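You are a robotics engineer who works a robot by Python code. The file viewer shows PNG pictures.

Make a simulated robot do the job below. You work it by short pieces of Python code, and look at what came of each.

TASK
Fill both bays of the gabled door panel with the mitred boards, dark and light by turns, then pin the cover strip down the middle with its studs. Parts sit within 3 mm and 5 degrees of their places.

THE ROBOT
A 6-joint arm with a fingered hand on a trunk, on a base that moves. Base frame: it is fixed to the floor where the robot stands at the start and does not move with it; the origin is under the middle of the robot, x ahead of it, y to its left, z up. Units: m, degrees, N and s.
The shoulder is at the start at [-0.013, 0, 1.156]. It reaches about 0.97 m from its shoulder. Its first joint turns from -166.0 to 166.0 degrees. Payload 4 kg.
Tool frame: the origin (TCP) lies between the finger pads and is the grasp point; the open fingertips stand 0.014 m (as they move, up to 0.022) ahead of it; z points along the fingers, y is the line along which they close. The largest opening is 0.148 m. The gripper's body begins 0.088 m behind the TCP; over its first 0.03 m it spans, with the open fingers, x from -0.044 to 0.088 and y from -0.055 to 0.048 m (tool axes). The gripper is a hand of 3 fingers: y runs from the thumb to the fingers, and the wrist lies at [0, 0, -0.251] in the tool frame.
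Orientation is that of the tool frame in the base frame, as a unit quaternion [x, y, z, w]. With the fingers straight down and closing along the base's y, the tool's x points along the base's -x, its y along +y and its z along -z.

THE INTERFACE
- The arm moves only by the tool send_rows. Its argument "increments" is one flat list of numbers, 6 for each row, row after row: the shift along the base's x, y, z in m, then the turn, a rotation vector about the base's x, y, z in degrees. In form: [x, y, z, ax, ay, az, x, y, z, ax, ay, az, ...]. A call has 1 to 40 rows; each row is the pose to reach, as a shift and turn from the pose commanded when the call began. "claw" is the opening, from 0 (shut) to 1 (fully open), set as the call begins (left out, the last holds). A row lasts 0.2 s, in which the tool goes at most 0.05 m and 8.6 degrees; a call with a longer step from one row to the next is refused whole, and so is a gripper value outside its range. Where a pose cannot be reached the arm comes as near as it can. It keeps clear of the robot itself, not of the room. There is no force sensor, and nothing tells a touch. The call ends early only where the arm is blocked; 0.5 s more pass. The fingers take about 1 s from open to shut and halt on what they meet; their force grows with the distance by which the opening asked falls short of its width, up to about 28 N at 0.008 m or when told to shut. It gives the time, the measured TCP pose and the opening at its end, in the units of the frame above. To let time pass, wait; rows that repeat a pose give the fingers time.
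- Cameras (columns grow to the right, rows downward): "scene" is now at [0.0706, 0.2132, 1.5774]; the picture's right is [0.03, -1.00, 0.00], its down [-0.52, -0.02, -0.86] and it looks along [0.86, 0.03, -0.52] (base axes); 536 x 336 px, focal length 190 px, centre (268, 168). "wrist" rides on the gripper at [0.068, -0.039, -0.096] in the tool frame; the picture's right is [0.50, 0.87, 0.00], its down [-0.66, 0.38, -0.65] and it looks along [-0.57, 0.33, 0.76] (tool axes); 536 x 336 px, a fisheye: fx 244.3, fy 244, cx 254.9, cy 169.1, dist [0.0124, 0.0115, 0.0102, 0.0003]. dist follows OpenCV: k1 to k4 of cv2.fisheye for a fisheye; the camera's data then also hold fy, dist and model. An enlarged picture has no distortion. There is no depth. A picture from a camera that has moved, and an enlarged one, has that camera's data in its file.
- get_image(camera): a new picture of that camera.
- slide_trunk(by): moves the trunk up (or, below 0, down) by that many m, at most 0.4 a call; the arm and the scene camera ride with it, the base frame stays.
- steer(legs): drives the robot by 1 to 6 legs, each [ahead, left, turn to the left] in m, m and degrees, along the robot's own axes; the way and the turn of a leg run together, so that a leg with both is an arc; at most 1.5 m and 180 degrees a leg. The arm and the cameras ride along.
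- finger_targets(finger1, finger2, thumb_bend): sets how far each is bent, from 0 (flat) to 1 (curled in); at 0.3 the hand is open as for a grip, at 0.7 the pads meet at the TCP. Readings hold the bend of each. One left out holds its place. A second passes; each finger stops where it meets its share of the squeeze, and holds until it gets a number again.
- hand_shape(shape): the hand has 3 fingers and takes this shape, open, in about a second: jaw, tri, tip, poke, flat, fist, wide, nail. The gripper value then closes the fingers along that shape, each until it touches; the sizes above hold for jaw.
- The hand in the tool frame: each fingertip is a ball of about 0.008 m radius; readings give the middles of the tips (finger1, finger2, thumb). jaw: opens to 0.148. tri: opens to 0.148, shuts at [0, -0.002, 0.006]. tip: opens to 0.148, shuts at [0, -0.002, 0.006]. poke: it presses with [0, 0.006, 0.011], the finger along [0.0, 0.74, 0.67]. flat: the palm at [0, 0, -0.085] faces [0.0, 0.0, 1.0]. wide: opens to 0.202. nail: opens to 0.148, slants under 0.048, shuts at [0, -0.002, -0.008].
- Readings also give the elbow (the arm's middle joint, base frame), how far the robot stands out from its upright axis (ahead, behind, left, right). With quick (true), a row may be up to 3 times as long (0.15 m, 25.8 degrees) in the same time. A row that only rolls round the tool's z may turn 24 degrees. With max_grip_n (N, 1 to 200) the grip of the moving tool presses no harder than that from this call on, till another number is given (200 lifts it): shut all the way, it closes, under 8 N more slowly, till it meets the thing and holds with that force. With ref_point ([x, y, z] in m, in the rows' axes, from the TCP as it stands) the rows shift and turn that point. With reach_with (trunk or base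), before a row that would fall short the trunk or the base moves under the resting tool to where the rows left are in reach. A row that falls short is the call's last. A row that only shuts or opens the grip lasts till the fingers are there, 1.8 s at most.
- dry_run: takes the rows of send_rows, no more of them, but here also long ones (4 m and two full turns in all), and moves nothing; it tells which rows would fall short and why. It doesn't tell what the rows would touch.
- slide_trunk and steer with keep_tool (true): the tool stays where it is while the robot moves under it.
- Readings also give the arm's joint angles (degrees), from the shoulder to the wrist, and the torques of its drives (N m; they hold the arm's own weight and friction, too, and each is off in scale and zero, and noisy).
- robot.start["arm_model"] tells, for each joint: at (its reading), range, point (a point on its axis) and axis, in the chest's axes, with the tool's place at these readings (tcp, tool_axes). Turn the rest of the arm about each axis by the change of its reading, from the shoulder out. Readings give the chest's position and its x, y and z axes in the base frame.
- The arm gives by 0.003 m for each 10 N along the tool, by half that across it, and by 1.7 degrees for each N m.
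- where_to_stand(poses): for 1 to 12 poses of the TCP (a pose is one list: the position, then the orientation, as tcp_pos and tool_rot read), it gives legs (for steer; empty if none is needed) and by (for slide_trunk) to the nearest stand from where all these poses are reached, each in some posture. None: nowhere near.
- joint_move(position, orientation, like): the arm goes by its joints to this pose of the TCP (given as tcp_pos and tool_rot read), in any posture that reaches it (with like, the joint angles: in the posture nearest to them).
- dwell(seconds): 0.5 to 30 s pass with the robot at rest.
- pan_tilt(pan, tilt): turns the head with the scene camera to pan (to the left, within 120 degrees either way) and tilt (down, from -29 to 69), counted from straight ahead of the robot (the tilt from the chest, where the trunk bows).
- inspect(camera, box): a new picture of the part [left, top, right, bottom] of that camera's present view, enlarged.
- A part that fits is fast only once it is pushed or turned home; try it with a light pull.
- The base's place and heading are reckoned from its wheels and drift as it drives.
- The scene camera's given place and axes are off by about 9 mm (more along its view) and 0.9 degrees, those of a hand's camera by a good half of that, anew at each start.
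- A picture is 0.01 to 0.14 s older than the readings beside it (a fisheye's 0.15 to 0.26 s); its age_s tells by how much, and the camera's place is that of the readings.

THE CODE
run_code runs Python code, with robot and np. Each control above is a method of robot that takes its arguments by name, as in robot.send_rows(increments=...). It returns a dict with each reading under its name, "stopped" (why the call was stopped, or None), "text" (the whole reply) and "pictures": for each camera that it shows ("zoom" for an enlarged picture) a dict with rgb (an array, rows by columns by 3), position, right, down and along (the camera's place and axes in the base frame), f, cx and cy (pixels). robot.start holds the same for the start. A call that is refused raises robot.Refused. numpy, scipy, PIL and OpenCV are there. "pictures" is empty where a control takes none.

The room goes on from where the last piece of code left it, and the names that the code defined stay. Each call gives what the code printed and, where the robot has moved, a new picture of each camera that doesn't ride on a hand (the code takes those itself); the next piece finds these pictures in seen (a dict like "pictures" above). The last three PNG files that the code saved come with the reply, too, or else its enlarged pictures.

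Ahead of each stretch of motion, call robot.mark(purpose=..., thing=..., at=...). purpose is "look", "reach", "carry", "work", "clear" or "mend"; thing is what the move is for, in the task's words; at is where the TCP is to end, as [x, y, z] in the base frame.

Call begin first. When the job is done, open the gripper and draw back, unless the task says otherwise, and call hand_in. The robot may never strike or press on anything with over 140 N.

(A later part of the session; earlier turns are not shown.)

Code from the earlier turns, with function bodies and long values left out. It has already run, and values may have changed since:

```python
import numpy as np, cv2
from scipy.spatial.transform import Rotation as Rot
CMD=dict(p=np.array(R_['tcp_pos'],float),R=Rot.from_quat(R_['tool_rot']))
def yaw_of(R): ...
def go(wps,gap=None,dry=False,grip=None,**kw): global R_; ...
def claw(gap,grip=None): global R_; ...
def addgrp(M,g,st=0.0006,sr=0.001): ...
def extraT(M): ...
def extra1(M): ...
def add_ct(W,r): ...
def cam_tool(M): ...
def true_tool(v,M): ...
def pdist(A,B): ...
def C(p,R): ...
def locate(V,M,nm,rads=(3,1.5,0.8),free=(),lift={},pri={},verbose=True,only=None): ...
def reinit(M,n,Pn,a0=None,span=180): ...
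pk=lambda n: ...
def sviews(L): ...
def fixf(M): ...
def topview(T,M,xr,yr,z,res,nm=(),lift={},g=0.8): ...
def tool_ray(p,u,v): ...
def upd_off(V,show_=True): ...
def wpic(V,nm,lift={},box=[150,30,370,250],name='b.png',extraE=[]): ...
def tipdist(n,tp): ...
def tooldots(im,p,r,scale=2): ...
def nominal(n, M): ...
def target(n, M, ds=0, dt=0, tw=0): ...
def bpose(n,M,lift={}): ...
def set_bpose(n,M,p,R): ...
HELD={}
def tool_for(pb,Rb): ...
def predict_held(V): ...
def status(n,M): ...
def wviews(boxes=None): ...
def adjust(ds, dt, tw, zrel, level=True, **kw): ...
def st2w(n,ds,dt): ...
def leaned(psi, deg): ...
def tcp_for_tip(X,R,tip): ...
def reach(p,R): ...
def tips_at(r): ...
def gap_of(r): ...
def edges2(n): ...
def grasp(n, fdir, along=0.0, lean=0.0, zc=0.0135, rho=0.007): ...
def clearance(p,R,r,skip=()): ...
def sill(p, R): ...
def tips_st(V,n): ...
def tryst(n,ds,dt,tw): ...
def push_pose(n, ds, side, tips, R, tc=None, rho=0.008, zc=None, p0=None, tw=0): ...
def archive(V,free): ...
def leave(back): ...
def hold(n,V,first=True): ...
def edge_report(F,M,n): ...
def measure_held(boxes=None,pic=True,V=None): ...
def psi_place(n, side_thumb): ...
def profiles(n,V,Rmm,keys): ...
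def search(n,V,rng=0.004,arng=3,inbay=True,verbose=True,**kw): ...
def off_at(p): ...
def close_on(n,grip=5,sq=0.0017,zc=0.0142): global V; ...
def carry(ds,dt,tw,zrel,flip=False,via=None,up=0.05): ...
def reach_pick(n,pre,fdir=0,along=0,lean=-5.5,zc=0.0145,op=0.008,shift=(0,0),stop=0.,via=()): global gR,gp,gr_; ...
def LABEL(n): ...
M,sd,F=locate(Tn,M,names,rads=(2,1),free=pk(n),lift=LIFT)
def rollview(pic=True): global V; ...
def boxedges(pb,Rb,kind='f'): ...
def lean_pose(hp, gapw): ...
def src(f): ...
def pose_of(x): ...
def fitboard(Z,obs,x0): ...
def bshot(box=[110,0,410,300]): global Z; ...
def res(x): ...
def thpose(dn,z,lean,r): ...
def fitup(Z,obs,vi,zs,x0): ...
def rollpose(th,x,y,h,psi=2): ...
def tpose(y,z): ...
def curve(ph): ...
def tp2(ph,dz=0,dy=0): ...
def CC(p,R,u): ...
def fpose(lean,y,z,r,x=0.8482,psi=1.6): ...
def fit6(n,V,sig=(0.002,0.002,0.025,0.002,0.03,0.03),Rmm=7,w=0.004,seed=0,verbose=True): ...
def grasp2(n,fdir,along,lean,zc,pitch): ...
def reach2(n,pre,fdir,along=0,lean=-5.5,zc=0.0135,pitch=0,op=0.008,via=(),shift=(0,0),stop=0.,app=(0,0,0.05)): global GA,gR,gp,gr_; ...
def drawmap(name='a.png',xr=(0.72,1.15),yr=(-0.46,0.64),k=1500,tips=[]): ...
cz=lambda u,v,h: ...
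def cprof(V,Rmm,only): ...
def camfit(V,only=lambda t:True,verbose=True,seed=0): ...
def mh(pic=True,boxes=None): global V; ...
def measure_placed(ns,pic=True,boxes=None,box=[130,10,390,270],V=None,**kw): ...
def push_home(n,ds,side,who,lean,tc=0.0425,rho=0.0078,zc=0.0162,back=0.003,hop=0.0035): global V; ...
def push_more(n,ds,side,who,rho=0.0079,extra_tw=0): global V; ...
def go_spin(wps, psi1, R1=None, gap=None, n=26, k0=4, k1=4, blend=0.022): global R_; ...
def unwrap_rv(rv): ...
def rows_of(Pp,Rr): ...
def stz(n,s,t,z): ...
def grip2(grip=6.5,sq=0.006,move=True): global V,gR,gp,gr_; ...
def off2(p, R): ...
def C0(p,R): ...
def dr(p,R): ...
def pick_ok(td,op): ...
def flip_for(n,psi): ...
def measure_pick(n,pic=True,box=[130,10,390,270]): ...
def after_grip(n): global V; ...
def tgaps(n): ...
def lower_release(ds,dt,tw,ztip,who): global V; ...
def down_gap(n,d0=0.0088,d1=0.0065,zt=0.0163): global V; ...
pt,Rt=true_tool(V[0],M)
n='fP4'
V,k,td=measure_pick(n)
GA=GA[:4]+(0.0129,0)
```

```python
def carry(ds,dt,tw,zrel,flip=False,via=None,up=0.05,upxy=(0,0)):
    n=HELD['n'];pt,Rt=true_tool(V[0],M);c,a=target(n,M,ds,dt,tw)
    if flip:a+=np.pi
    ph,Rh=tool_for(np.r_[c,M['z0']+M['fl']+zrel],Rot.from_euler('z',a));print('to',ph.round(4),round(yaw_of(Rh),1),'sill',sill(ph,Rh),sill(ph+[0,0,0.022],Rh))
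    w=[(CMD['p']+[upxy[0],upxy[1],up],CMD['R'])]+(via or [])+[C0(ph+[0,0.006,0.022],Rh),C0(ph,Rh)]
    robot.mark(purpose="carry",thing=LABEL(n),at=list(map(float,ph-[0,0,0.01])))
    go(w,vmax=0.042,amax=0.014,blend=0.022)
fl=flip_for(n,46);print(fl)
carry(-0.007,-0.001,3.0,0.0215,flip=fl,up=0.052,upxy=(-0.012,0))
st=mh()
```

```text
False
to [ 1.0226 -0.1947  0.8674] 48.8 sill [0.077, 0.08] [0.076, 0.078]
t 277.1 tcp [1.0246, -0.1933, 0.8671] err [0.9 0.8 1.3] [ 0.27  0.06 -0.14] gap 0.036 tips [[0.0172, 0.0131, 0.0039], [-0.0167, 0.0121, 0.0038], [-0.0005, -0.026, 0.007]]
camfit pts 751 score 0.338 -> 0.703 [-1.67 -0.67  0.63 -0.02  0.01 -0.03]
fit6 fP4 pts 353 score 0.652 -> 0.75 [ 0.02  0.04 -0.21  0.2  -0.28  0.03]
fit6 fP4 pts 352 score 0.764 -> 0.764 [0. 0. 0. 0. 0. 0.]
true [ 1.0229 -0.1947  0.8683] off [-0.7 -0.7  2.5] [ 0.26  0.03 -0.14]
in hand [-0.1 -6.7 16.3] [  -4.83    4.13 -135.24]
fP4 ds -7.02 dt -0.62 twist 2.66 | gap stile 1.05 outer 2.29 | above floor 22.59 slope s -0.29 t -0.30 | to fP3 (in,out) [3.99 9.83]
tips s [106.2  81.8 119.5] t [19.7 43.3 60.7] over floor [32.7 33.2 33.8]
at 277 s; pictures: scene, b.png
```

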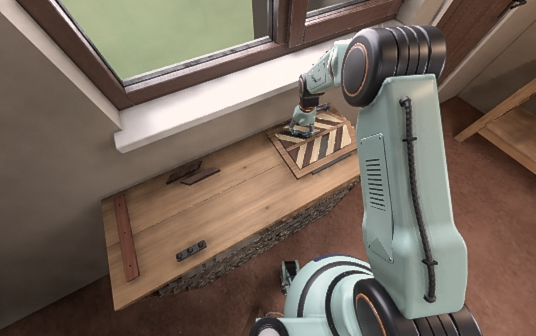

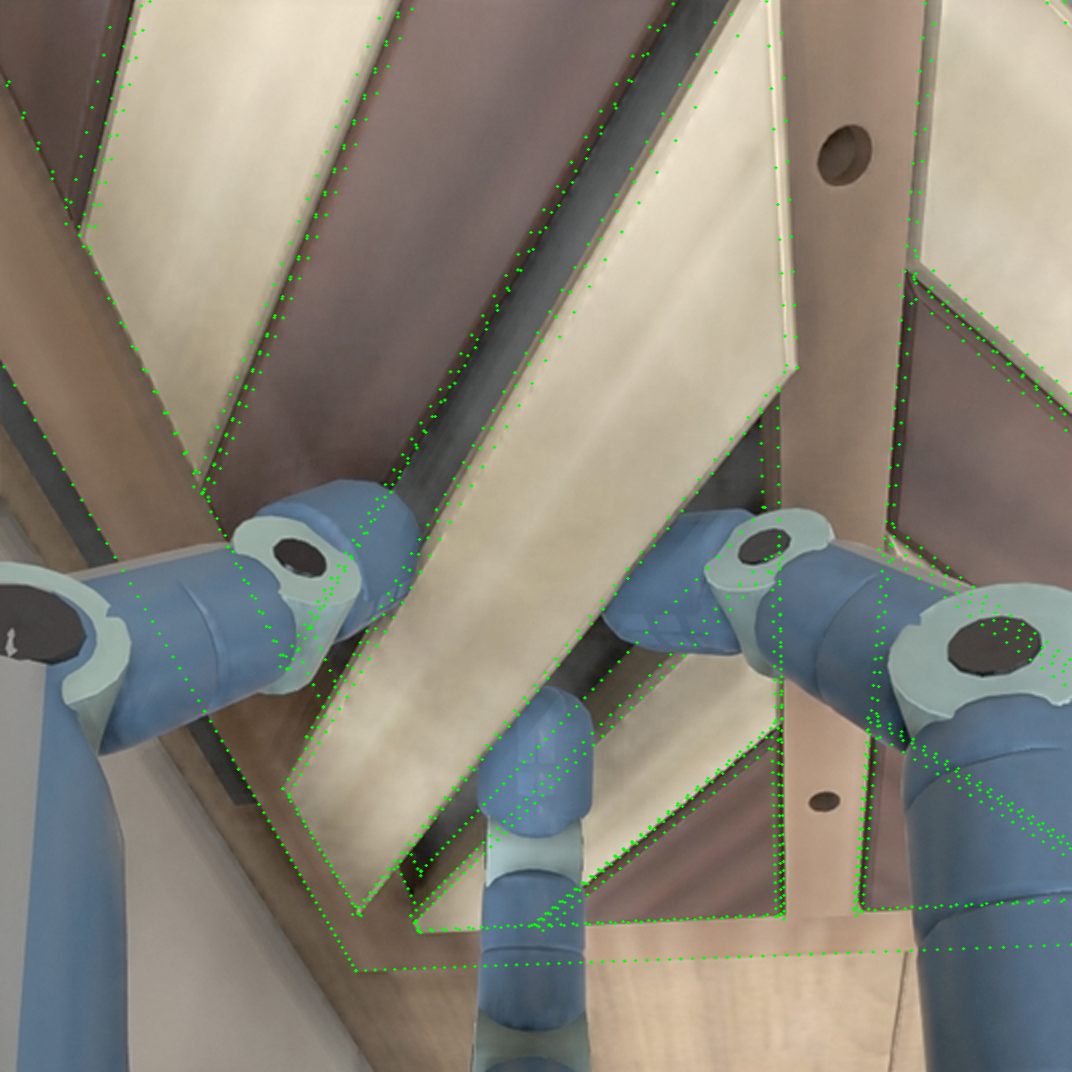

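```python
lower_release(-0.007,-0.0008,2.8,0.0268,'thumb')
```

```text
move [-0.19 -0.04 -6.99] [ 0.   -0.    0.14]
t 278.0 tcp [1.0237, -0.1935, 0.8599] err [0.2 0.6 1.1] [ 0.27  0.06 -0.28] gap 0.036 tips [[0.0172, 0.0131, 0.0039], [-0.0167, 0.0121, 0.0038], [-0.0005, -0.026, 0.007]]
camfit pts 746 score 0.415 -> 0.699 [-0.21 -1.98  2.05 -0.13  0.04 -0.02]
fit6 fP4 pts 353 score 0.745 -> 0.745 [0. 0. 0. 0. 0. 0.]
fit6 fP4 pts 353 score 0.745 -> 0.745 [0. 0. 0. 0. 0. 0.]
true [ 1.0228 -0.1951  0.8612] off [-0.6 -1.   2.4] [ 0.14  0.04 -0.32]
in hand [-0.1 -6.7 16.3] [  -4.83    4.13 -135.24]
fP4 ds -6.65 dt -0.72 twist 2.62 | gap stile 0.93 outer 2.37 | above floor 15.48 slope s -0.18 t -0.31 | to fP3 (in,out) [3.85 9.61]
tips s [106.5  82.1 119.8] t [19.6 43.2 60.5] over floor [25.6 26.  26.7]
t 279.0 tcp [1.0238, -0.1935, 0.8602] err [0.3 0.6 1.4] [ 0.21 -0.09 -0.23] gap 0.0536 tips [[0.0295, 0.0168, 0.0057], [-0.0302, 0.0167, 0.0059], [-0.0001, -0.0354, 0.0064]]
camfit pts 788 score 0.418 -> 0.7 [-0.02 -2.36  1.12 -0.12  0.03 -0.03]
search fP4 score 0.65 bg 0.16 [-0.9  1.3  0.9]
fP4 ds -7.42 dt -1.84 twist 3.39 | gap stile 0.22 outer 3.91 | above floor -0.00 slope s 0.00 t 0.00 | to fP3 (in,out) [ 4.12 11.67]
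true [ 1.0232 -0.1955  0.8605] off [-0.3 -1.4  1.8] [ 0.13 -0.01 -0.31]
tips s [113.7  69.6 126.8] t [ 9.1 49.4 67.5] over floor [22.7 22.9 27.7]
at 279 s; pictures: scene, b.png
```

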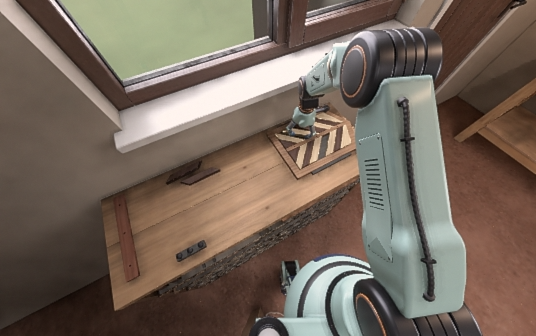

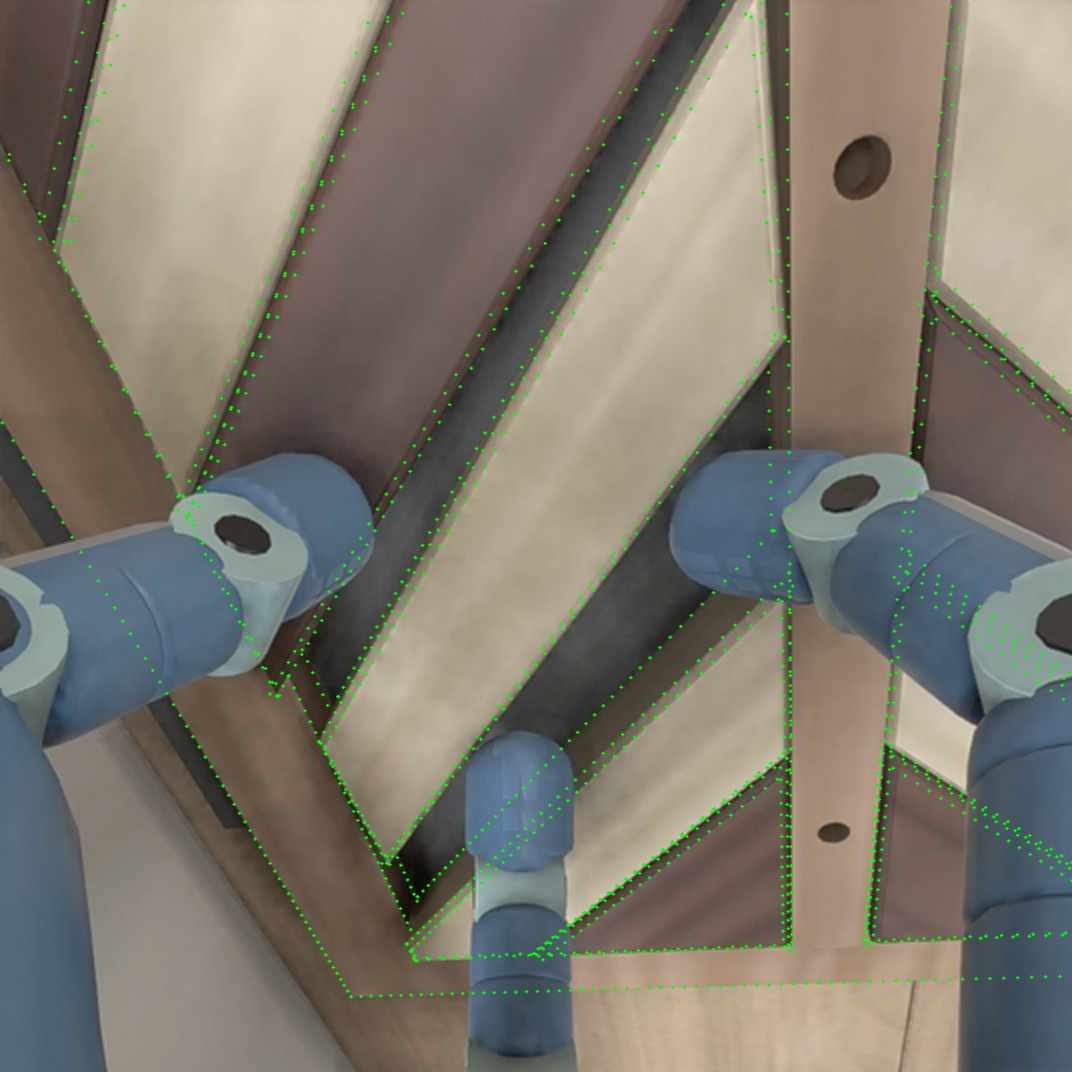

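```python
push_home(n,0.0028,-1,'fingers',13,tc=0.0425,rho=0.0078,zc=0.016,back=0.0015,hop=0.003)
```

```text
fP4 ds -7.42 dt -1.84 twist 3.39 | gap stile 0.22 outer 3.91 | above floor -0.00 slope s 0.00 t 0.00 | to fP3 (in,out) [ 4.12 11.67]
end tips over floor [16.1 15.9 27.1] sill [0.083, 0.088] [0.082, 0.086]
t 281.0 tcp [1.0357, -0.1941, 0.8547] err [ 0.2 -0.1  0.9] [ 0.1  -0.2   0.06] gap 0.0535 tips [[0.0295, 0.0168, 0.0057], [-0.0302, 0.0167, 0.0059], [-0.0001, -0.0354, 0.0064]]
camfit pts 587 score 0.467 -> 0.736 [-0.28  0.23  1.43 -0.15  0.02  0.26]
search fP4 score 0.73 bg 0.16 [0.6 1.5 0.3]
fP4 ds 1.01 dt 0.63 twist 0.30 | gap stile 1.10 outer -0.16 | above floor -0.00 slope s 0.00 t 0.00 | to fP3 (in,out) [0.72 1.07]
true [ 1.0351 -0.1937  0.8548] off [-0.3  0.3  1. ] [-0.08 -0.15  0.21]
tips s [111.7  69.2 126.3] t [21.4 63.3 78.5] over floor [15.3 15.  26.5]
tips to side [ 8.1  8.1 15.6]
at 281 s; pictures: scene, b.png
```

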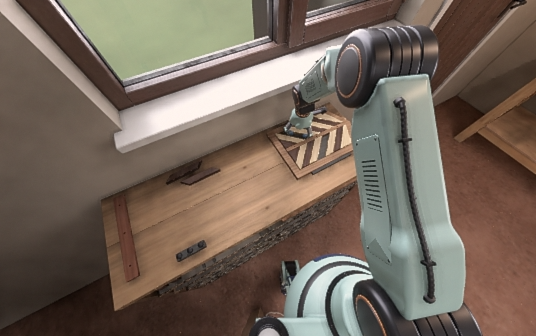

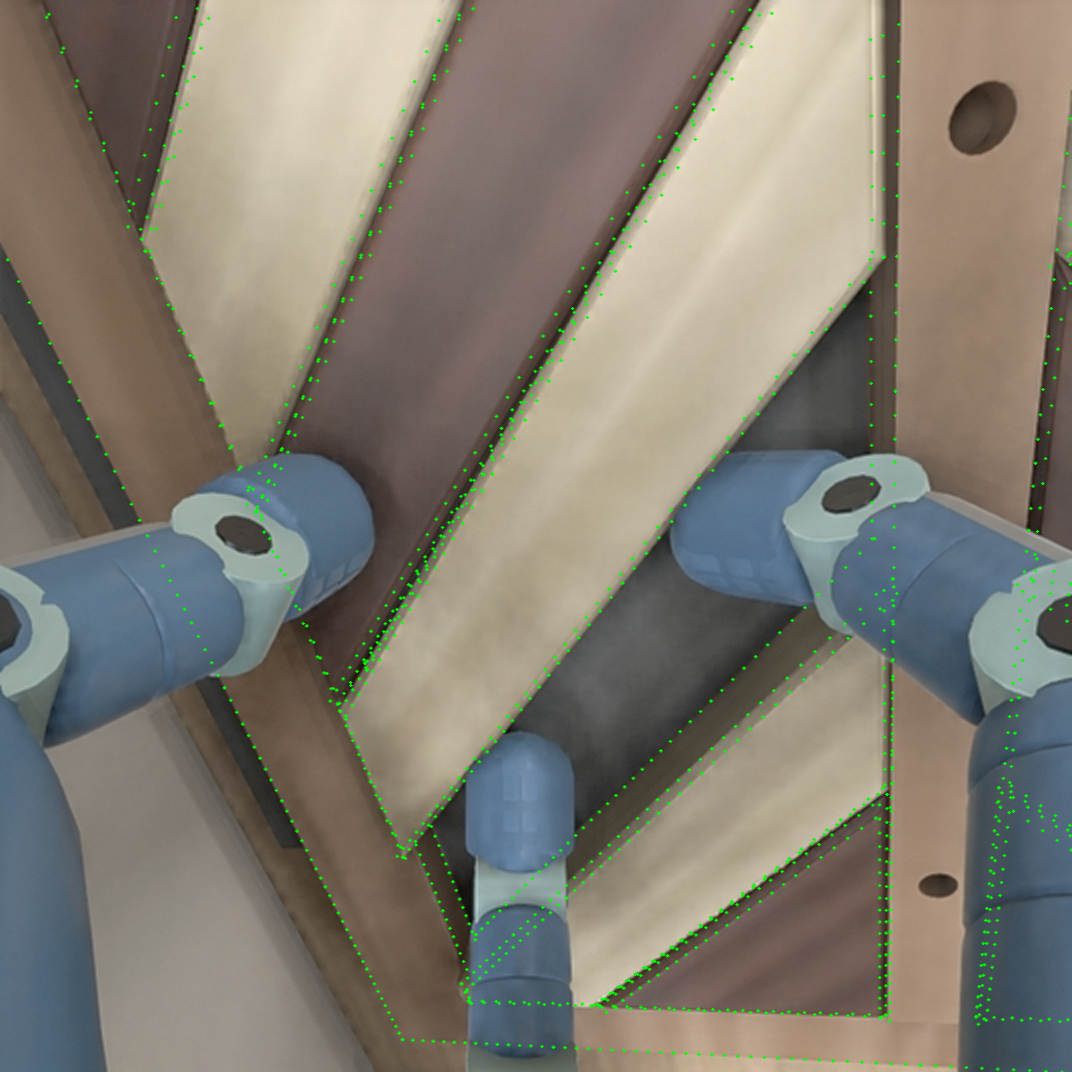

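```python
n='nP1'
reach2(n,leave(-st2w('fP4',1,1)/2**.5),180,0,lean=-3.5,zc=0.0143,op=0.006,shift=(-0.0022,0),app=(0,0,0.05))
V,k,td=measure_pick(n)
```

```text
[1.0284 0.2706 0.84  ] 0.0275 -267.8 ([('fP1', [71.8, 65.4, 16.6]), ('nP1', [12.2, 12.2, 10.8])], array([12.9, 12.9, 15.9])) sill [0.064, 0.065]
t 284.6 tcp [1.0252, 0.2715, 0.837] err [ 0.4  0.2 -1.4] [-0.22 -0.07 -0.24] gap 0.0509 tips [[0.0294, 0.0165, 0.0062], [-0.0288, 0.0171, 0.0059], [-0.0001, -0.0347, 0.0061]]
camfit pts 258 score 0.358 -> 0.701 [ 1.43 -1.14  1.36 -0.01 -0.08 -0.06]
search nP1 score 0.65 bg 0.2 [0. 0. 0.]
true [1.0269 0.269  0.8395] off [ 2.2 -2.3  1.1] [-0.17 -0.19 -0.17]
tip heights [12.  12.1 15.3] to side [11.3 11.7 12.7]
at 285 s; pictures: scene, b.png
```

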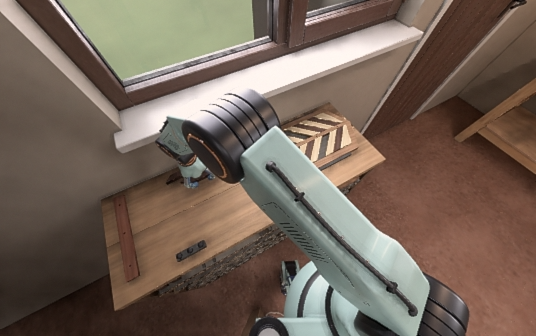

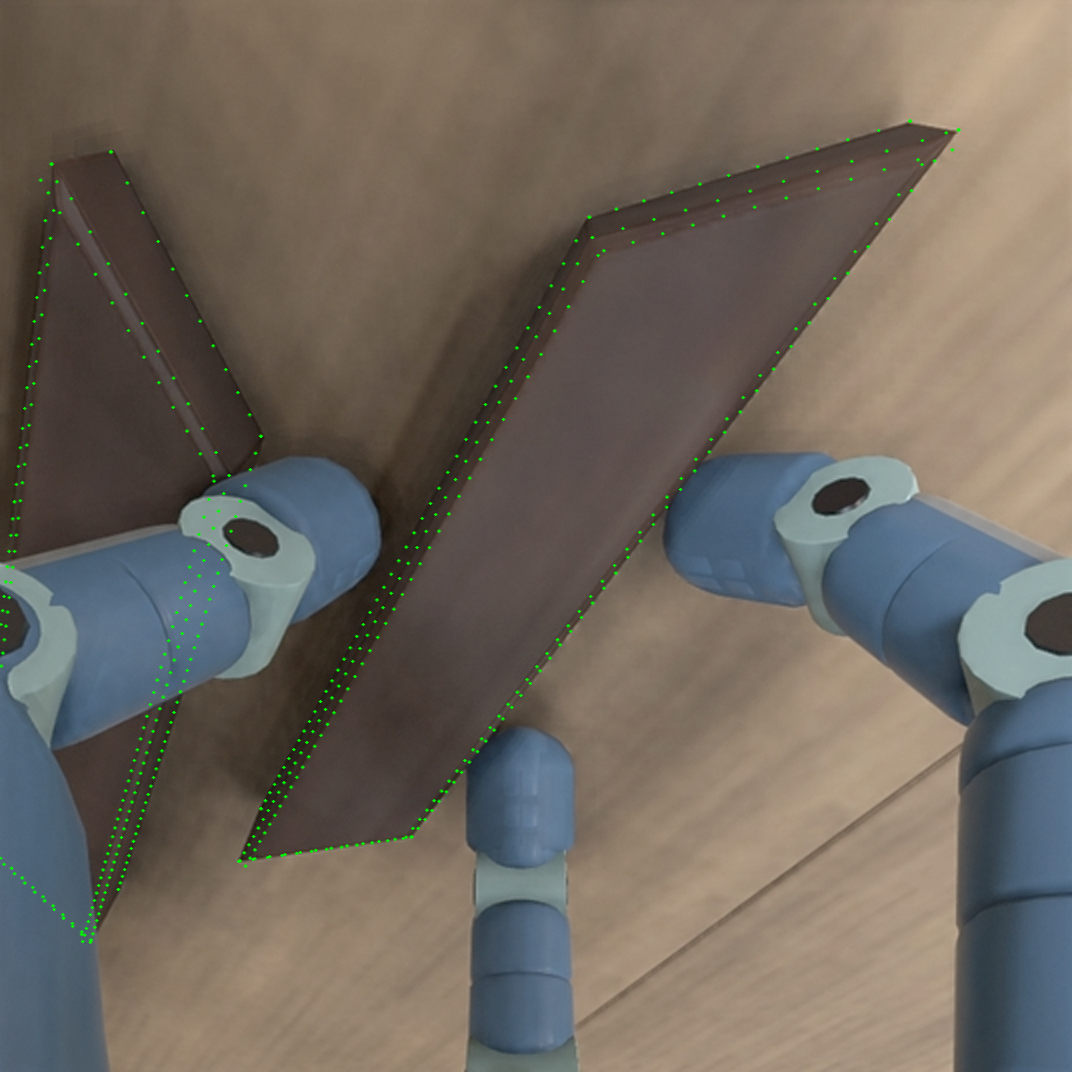

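```python
GA=GA[:4]+(0.0146,0)
gp,gR,gr_,psi=grasp2(*GA)
go([(CMD['p']+[0.0012,0,0.0009],CMD['R'])],gap=gap_of(gr_-0.006),grip=6.5,vmax=0.006,amax=0.012)
claw(gap_of(gr_-0.006),grip=6.5);after_grip(n)
```

```text
t 285.2 tcp [1.0263, 0.2709, 0.8393] err [ 0.3 -0.4  0. ] [-0.06 -0.07 -0.24] gap 0.0402 tips [[0.0221, 0.0139, 0.0059], [-0.0234, 0.0143, 0.0053], [0.0002, -0.028, 0.0061]]
t 285.9 tcp [1.0262, 0.2708, 0.8391] err [ 0.2 -0.5 -0.2] [-0.06 -0.07 -0.24] gap 0.0374 tips [[0.0168, 0.0129, 0.0038], [-0.0172, 0.0121, 0.0039], [-0.0002, -0.0264, 0.0058]]
fit6 nP1 pts 342 score 0.467 -> 0.653 [ 0.82 -0.6  -0.23  1.63  0.62 -0.34]
fit6 nP1 pts 347 score 0.669 -> 0.667 [-0.    0.   -0.   -0.01 -0.01  0.01]
true [1.0281 0.269  0.8404] off [ 2.2 -2.3  1.1] [-0.06 -0.08 -0.2 ]
tip heights [15.5 15.4 15.9] to side [7.3 6.6 4.8] z 1.6
in hand [-1.1 -7.1 18.9] [ -1.91  -2.31 135.01]
at 286 s; pictures: scene, a.png
```

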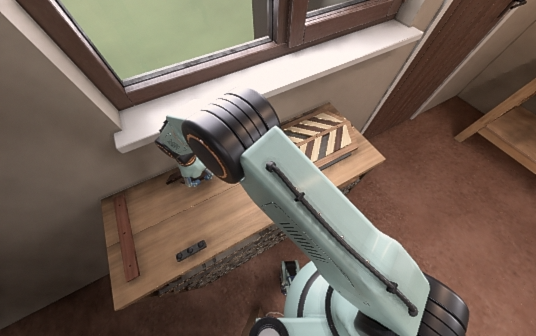

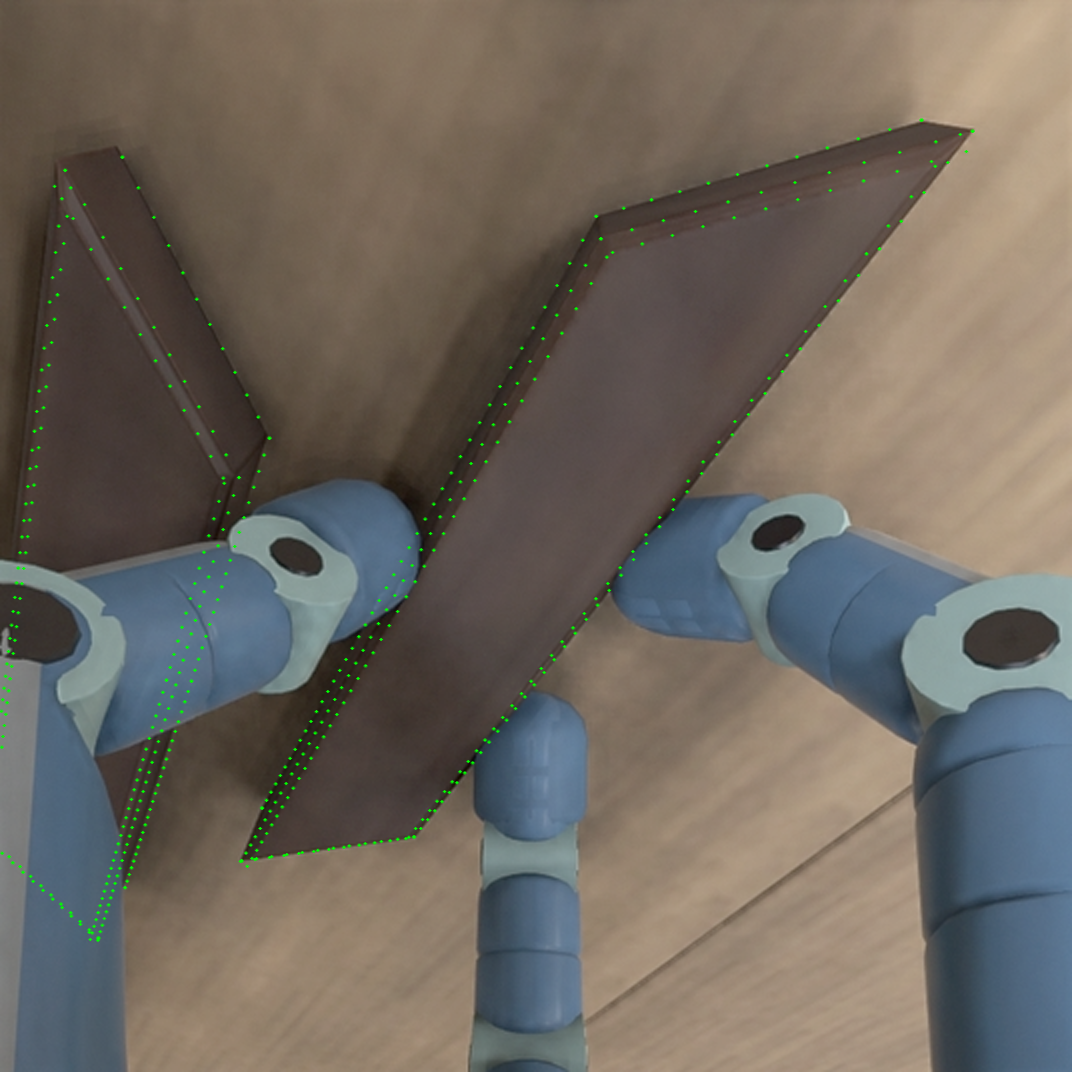

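```python
a=status('nP4',M);b=status('nP2',M);dsm=(a[0]+a[1]+b[0]+b[1])/2;print(dsm)
fl=flip_for(n,-45);print(fl)
carry(dsm,-0.0003,0.5,0.0225,flip=fl,up=0.052,upxy=(-0.008,0))
st=mh()
```

```text
nP4 ds -0.69 dt -0.68 twist 0.15 | gap stile -0.28 outer 1.07 | above floor -0.00 slope s 0.00 t -0.00 | to nP3 (in,out) [0.76 0.83]
nP2 ds 1.10 dt -0.09 twist -0.07 | gap stile 0.14 outer 0.33 | above floor -0.00 slope s 0.00 t -0.00 | to nP5 (in,out) [0.16 0.39]
-0.00017903811447870122
True
to [ 0.9246 -0.242   0.8712] -44.5 sill [0.155, 0.154] [0.156, 0.155]
t 291.2 tcp [0.9269, -0.2414, 0.8716] err [1.8 1.4 2. ] [ 0.02  0.05 -0.09] gap 0.0357 tips [[0.0172, 0.0127, 0.0049], [-0.0161, 0.0121, 0.0041], [-0.0002, -0.0264, 0.0058]]
camfit pts 1062 score 0.45 -> 0.687 [ 0.24  1.54 -0.36  0.06  0.27 -0.07]
fit6 nP1 pts 347 score 0.501 -> 0.773 [-0.2  -0.78 -0.02 -0.58 -0.9  -1.29]
fit6 nP1 pts 348 score 0.786 -> 0.784 [-0.    0.    0.01  0.   -0.02  0.03]
true [ 0.9263 -0.2409  0.8708] off [1.2 1.8 1.2] [ 0.13  0.23 -0.19]
in hand [-1.5 -7.8 19.5] [ -0.98  -1.05 134.97]
nP1 ds -0.48 dt -1.71 twist 0.69 | gap stile -1.05 outer 2.38 | above floor 21.57 slope s 1.12 t 1.17 | to nP2 (in,out) [2.15 3.95] | to nP4 (in,out) [ 0.78 -0.49]
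tips s [125.5 149.7 165.3] t [43.7 20.8 59.5] over floor [35.1 35.9 36.3]
at 291 s; pictures: scene, b.png
```

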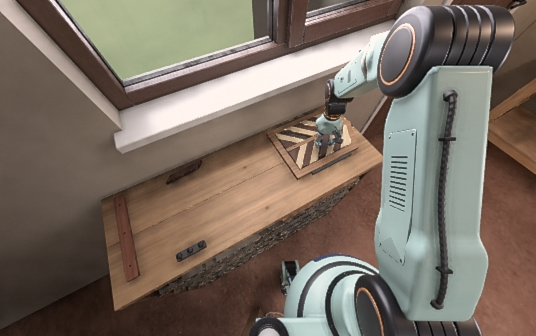

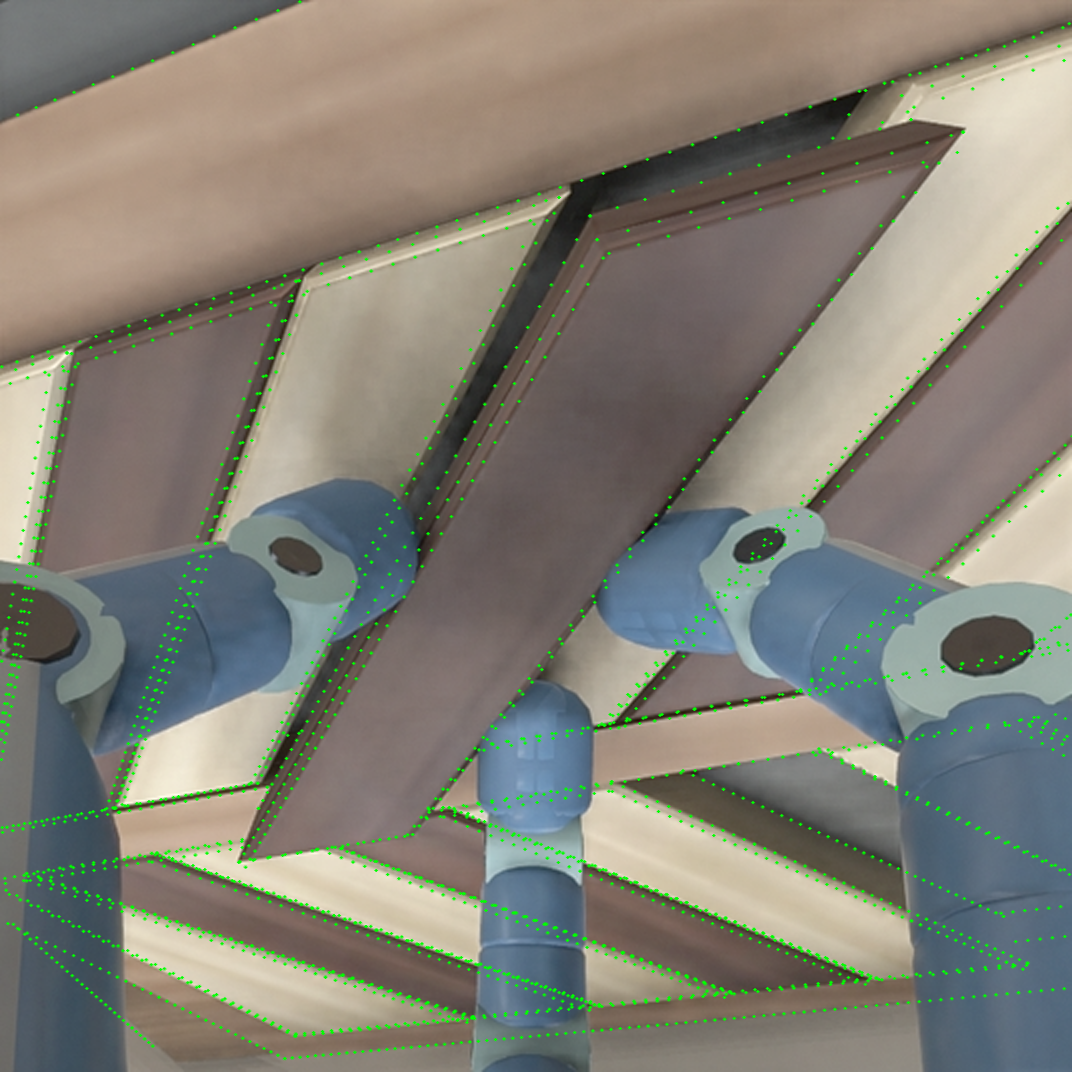

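```python
adjust(-0.0001,0.0,0.6,0.0185,level=False)
st=mh()
```

```text
move [-1.72 -0.4  -3.07] [0.   0.   0.09]
t 292.3 tcp [0.9235, -0.2427, 0.8672] err [0.1 0.5 0.7] [ 0.02  0.04 -0.18] gap 0.0357 tips [[0.0172, 0.0127, 0.0049], [-0.0161, 0.0121, 0.0041], [-0.0002, -0.0264, 0.0058]]
camfit pts 1024 score 0.497 -> 0.717 [-0.12 -0.02  1.5   0.12  0.13  0.  ]
fit6 nP1 pts 355 score 0.807 -> 0.807 [0. 0. 0. 0. 0. 0.]
fit6 nP1 pts 355 score 0.807 -> 0.807 [0. 0. 0. 0. 0. 0.]
true [ 0.9242 -0.2415  0.8683] off [0.8 1.6 1.8] [ 0.11  0.16 -0.14]
in hand [-1.5 -7.8 19.5] [ -0.98  -1.05 134.97]
nP1 ds 0.13 dt 0.37 twist 0.55 | gap stile 0.96 outer 0.23 | above floor 19.02 slope s 1.14 t 1.10 | to nP2 (in,out) [0.45 1.91] | to nP4 (in,out) [2.55 1.61]
tips s [126.1 150.2 165.9] t [45.8 22.9 61.5] over floor [32.5 33.4 33.7]
at 292 s; pictures: scene, b.png
```

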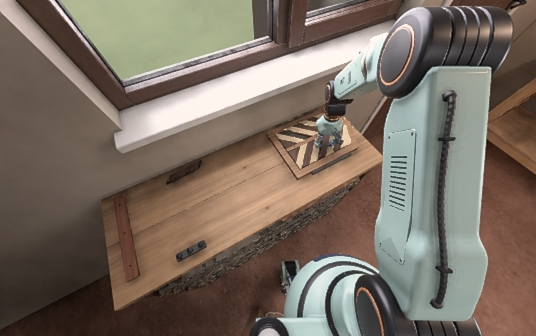

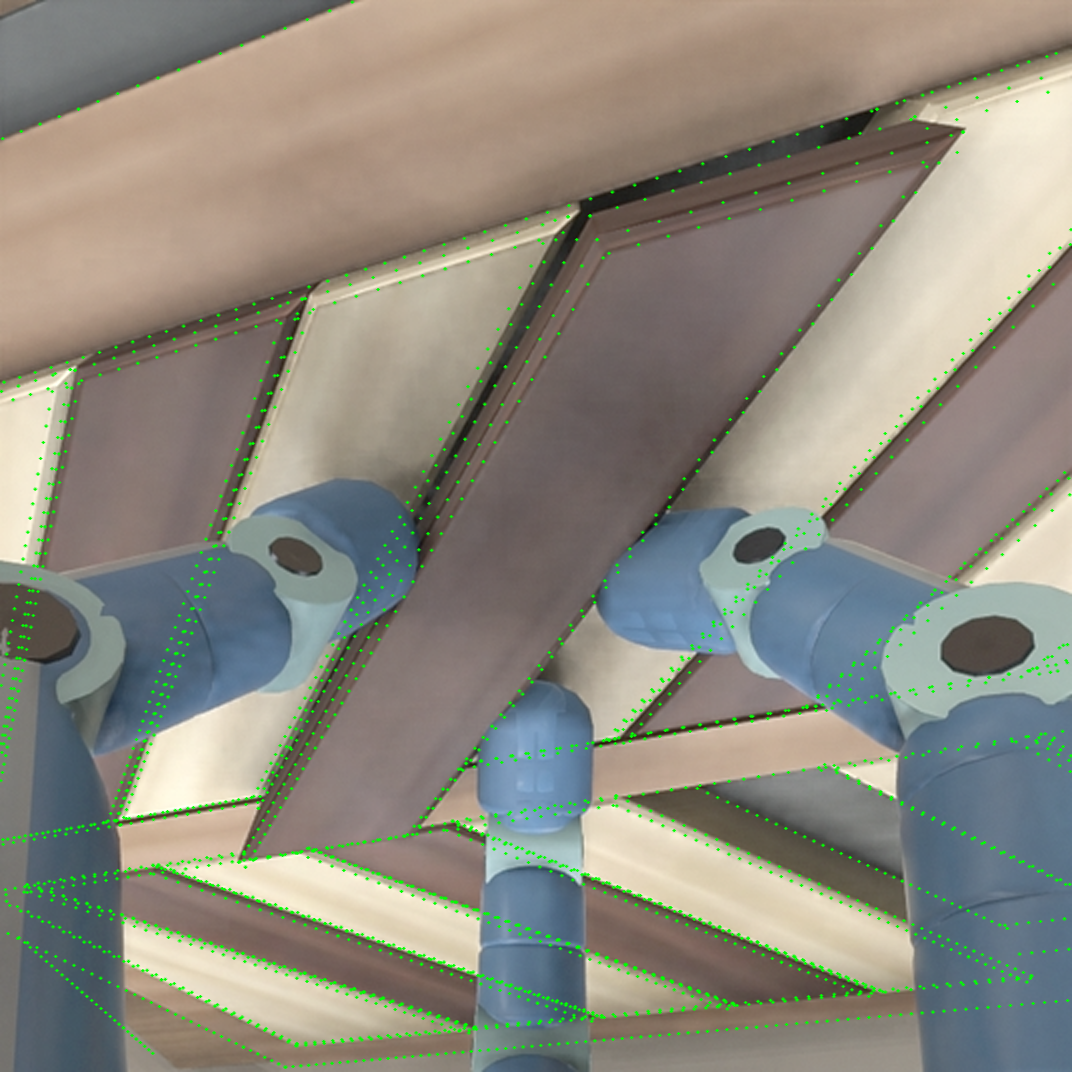

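```python
adjust(0.0,-0.0001,0.55,0.0123,level=False)
st=mh()
```

```text
move [ 0.47  0.13 -6.72] [0. 0. 0.]
t 293.1 tcp [0.9248, -0.2418, 0.8615] err [0.9 1.2 1.7] [ 0.02  0.04 -0.19] gap 0.0364 tips [[0.0158, 0.0124, 0.0034], [-0.0159, 0.0118, 0.0026], [-0.0002, -0.0264, 0.0058]]
camfit pts 1018 score 0.413 -> 0.732 [-1.49  0.62  0.88  0.13  0.15  0.07]
fit6 nP1 pts 348 score 0.561 -> 0.79 [ 0.26  0.04  0.25  0.21  1.01 -0.16]
fit6 nP1 pts 348 score 0.799 -> 0.799 [0. 0. 0. 0. 0. 0.]
true [ 0.9241 -0.2415  0.8627] off [0.2 1.5 2.8] [ 0.15  0.23 -0.14]
in hand [-1.6 -7.6 19.3] [ -1.99  -0.87 135.21]
nP1 ds 0.06 dt 0.23 twist 0.30 | gap stile 0.70 outer 0.24 | above floor 13.60 slope s 1.27 t 0.16 | to nP2 (in,out) [0.96 1.82] | to nP4 (in,out) [2.17 1.83]
tips s [127.2 150.2 165.9] t [45.1 23.3 61.6] over floor [28.4 29.2 28.1]
at 293 s; pictures: scene, b.png
```

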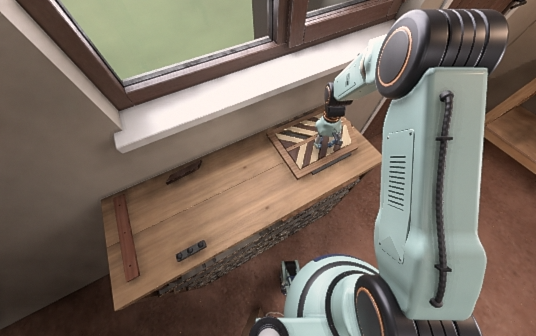

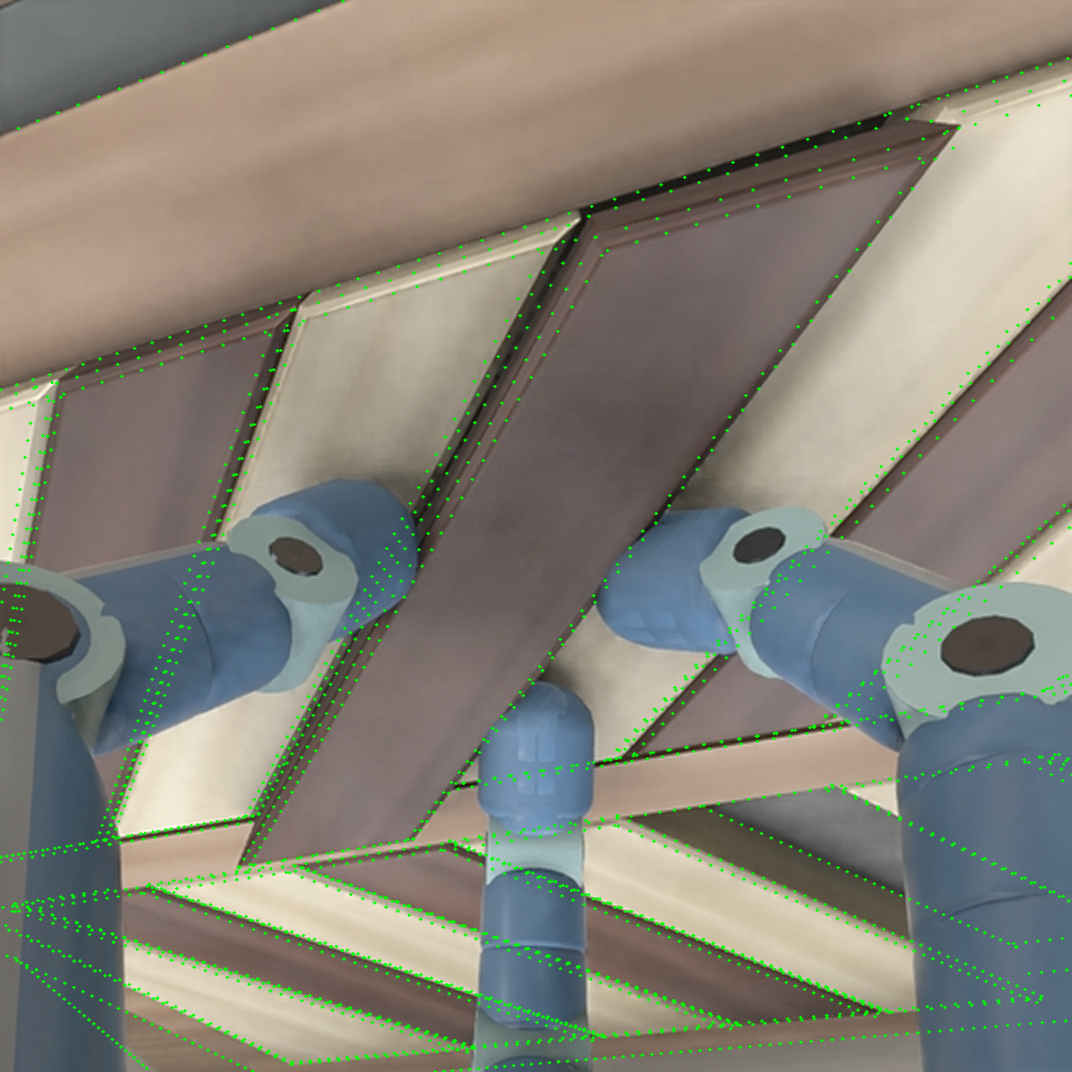

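```python
adjust(0.0,-0.0002,0.5,0.0122,level=False)
st=mh(pic=False)
g=tgaps(n);print(g)
if g[1]>0.0001 and g[0]>-0.0004:
    claw(gap_of(0.032));V=measure_placed([n],rng=0.003,arng=2);tips_st(V,n)
```

```text
move [ 0.45  0.05 -1.4 ] [ 0.   -0.01 -0.2 ]
t 293.6 tcp [0.9246, -0.2415, 0.861] err [0.3 1.5 2.6] [0.12 0.   0.02] gap 0.0366 tips [[0.0158, 0.0124, 0.0034], [-0.0159, 0.0118, 0.0026], [-0.0002, -0.0264, 0.0058]]
camfit pts 1016 score 0.443 -> 0.74 [-1.09  0.89  0.12  0.04  0.16 -0.1 ]
fit6 nP1 pts 349 score 0.663 -> 0.79 [-0.03  0.07 -0.07  0.07 -0.12  0.57]
fit6 nP1 pts 349 score 0.799 -> 0.797 [ 0.   -0.01  0.01  0.01 -0.04 -0.01]
true [ 0.9242 -0.2413  0.8614] off [-0.1  1.7  3. ] [ 0.12  0.21 -0.09]
in hand [-1.6 -7.6 19.2] [ -1.83  -1.44 135.17]
nP1 ds -0.23 dt 0.19 twist 0.52 | gap stile 0.76 outer 0.39 | above floor 12.46 slope s 0.73 t 0.29 | to nP2 (in,out) [0.88 2.27] | to nP4 (in,out) [2.14 1.28]
tips s [127.  150.  165.6] t [45.  23.2 61.6] over floor [27.2 28.  26.9]
(np.float64(0.0007634479182201236), np.float64(0.0003918755465767282))
t 294.9 tcp [0.9235, -0.2418, 0.8627] err [-0.8  1.2  4.3] [ 0.14 -0.25  0.13] gap 0.0505 tips [[0.0282, 0.0151, 0.0048], [-0.0278, 0.0157, 0.0051], [-0.0003, -0.0329, 0.0068]]
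camfit pts 1097 score 0.475 -> 0.722 [0.07 0.83 0.36 0.17 0.24 0.07]
search nP1 score 0.67 bg 0.18 [ 0.6 -0.3  0. ]
nP1 ds 0.08 dt -0.61 twist 0.74 | gap stile 0.08 outer 1.30 | above floor -0.00 slope s 0.00 t -0.00 | to nP2 (in,out) [0.91 2.82] | to nP4 (in,out) [2.   0.62]
true [ 0.9248 -0.2426  0.8635] off [0.4 0.4 5. ] [ 0.25 -0.05  0.13]
tips s [117.6 157.1 171.6] t [51.3 11.6 65.5] over floor [27.7 27.5 28.1]
at 295 s; pictures: scene, b.png
```

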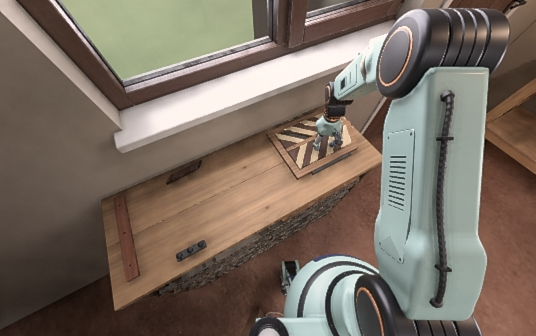

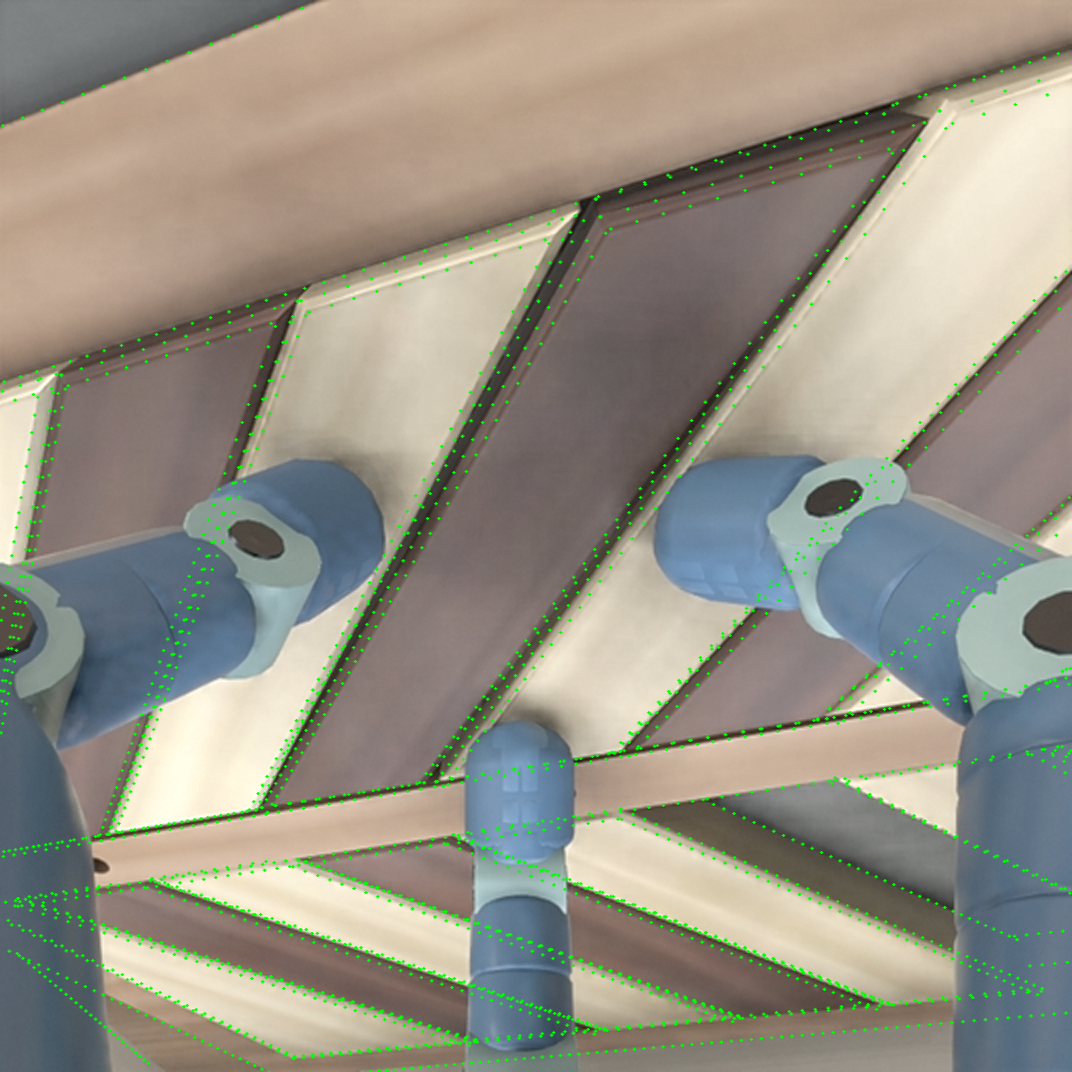

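```python
archive(V,pk(n))
robot.mark(purpose="clear",thing=LABEL(n),at=list(map(float,CMD['p']+[0,0,0.035])))
go([(CMD['p']+[0,0,0.035],CMD['R'])],vmax=0.03,amax=0.014)
n='fP1'
nf=np.array([np.cos(np.radians(184.9)),np.sin(np.radians(184.9))])
GA=(n,180,0,-3.0,0.0146,0);gp,gR,gr_,psi=grasp2(*GA);g2=gp+np.r_[nf*0.0425,0];print(g2,psi,clearance(g2,gR,0.076),sill(g2,gR),sill(g2+[-0.004,0,0.05],gR),(g2+gR.apply(tips_at(0.076))).round(4))
robot.mark(purpose="reach",thing=LABEL(n),at=list(map(float,g2)))
mid=(np.array([0.97,0.03,0.905]),leaned(30,-3))
go([mid,C0(g2+[-0.012,-0.012,0.052],gR),C0(g2+[-0.001,0,0.025],gR),C0(g2,gR)],gap=gap_of(0.076),vmax=0.042,amax=0.014,blend=0.02)
V,k,td=measure_pick(n,box=[60,10,400,300])
```

```text
t 296.1 tcp [0.923, -0.2418, 0.894] err [-1.3  1.2  0.6] [0.02 0.05 0.02] gap 0.0488 tips [[0.0291, 0.016, 0.0054], [-0.029, 0.017, 0.006], [-0.0003, -0.0329, 0.0068]]
[1.0364017  0.31933166 0.84036106] -265.1346316340397 ([('fP1', [74.8, 73.7, 12.9])], array([12.3, 12.3, 18.2])) [0.051, 0.052] [0.052, 0.054] [[1.0045 0.2506 0.8326]
 [0.9933 0.3817 0.8326]
 [1.1123 0.3258 0.8385]]
t 301.3 tcp [1.0344, 0.322, 0.8402] err [-0.3  2.   1.4] [ 0.12  0.01 -0.08] gap 0.1367 tips [[0.0649, 0.0374, 0.0065], [-0.066, 0.0383, 0.0058], [-0.0002, -0.0761, 0.0062]]
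camfit pts 139 score 0.398 -> 0.805 [ 1.61 -2.49 -2.07 -0.07  0.07 -0.1 ]
search fP1 score 0.74 bg 0.19 [0.  0.3 0. ]
true [1.037  0.3215 0.8386] off [ 2.3  1.5 -0.2] [ 0.09  0.07 -0.15]
tip heights [ 9.8 10.6 16. ] to side [72.5 73.1 13.8]
at 301 s; pictures: scene, b.png
```

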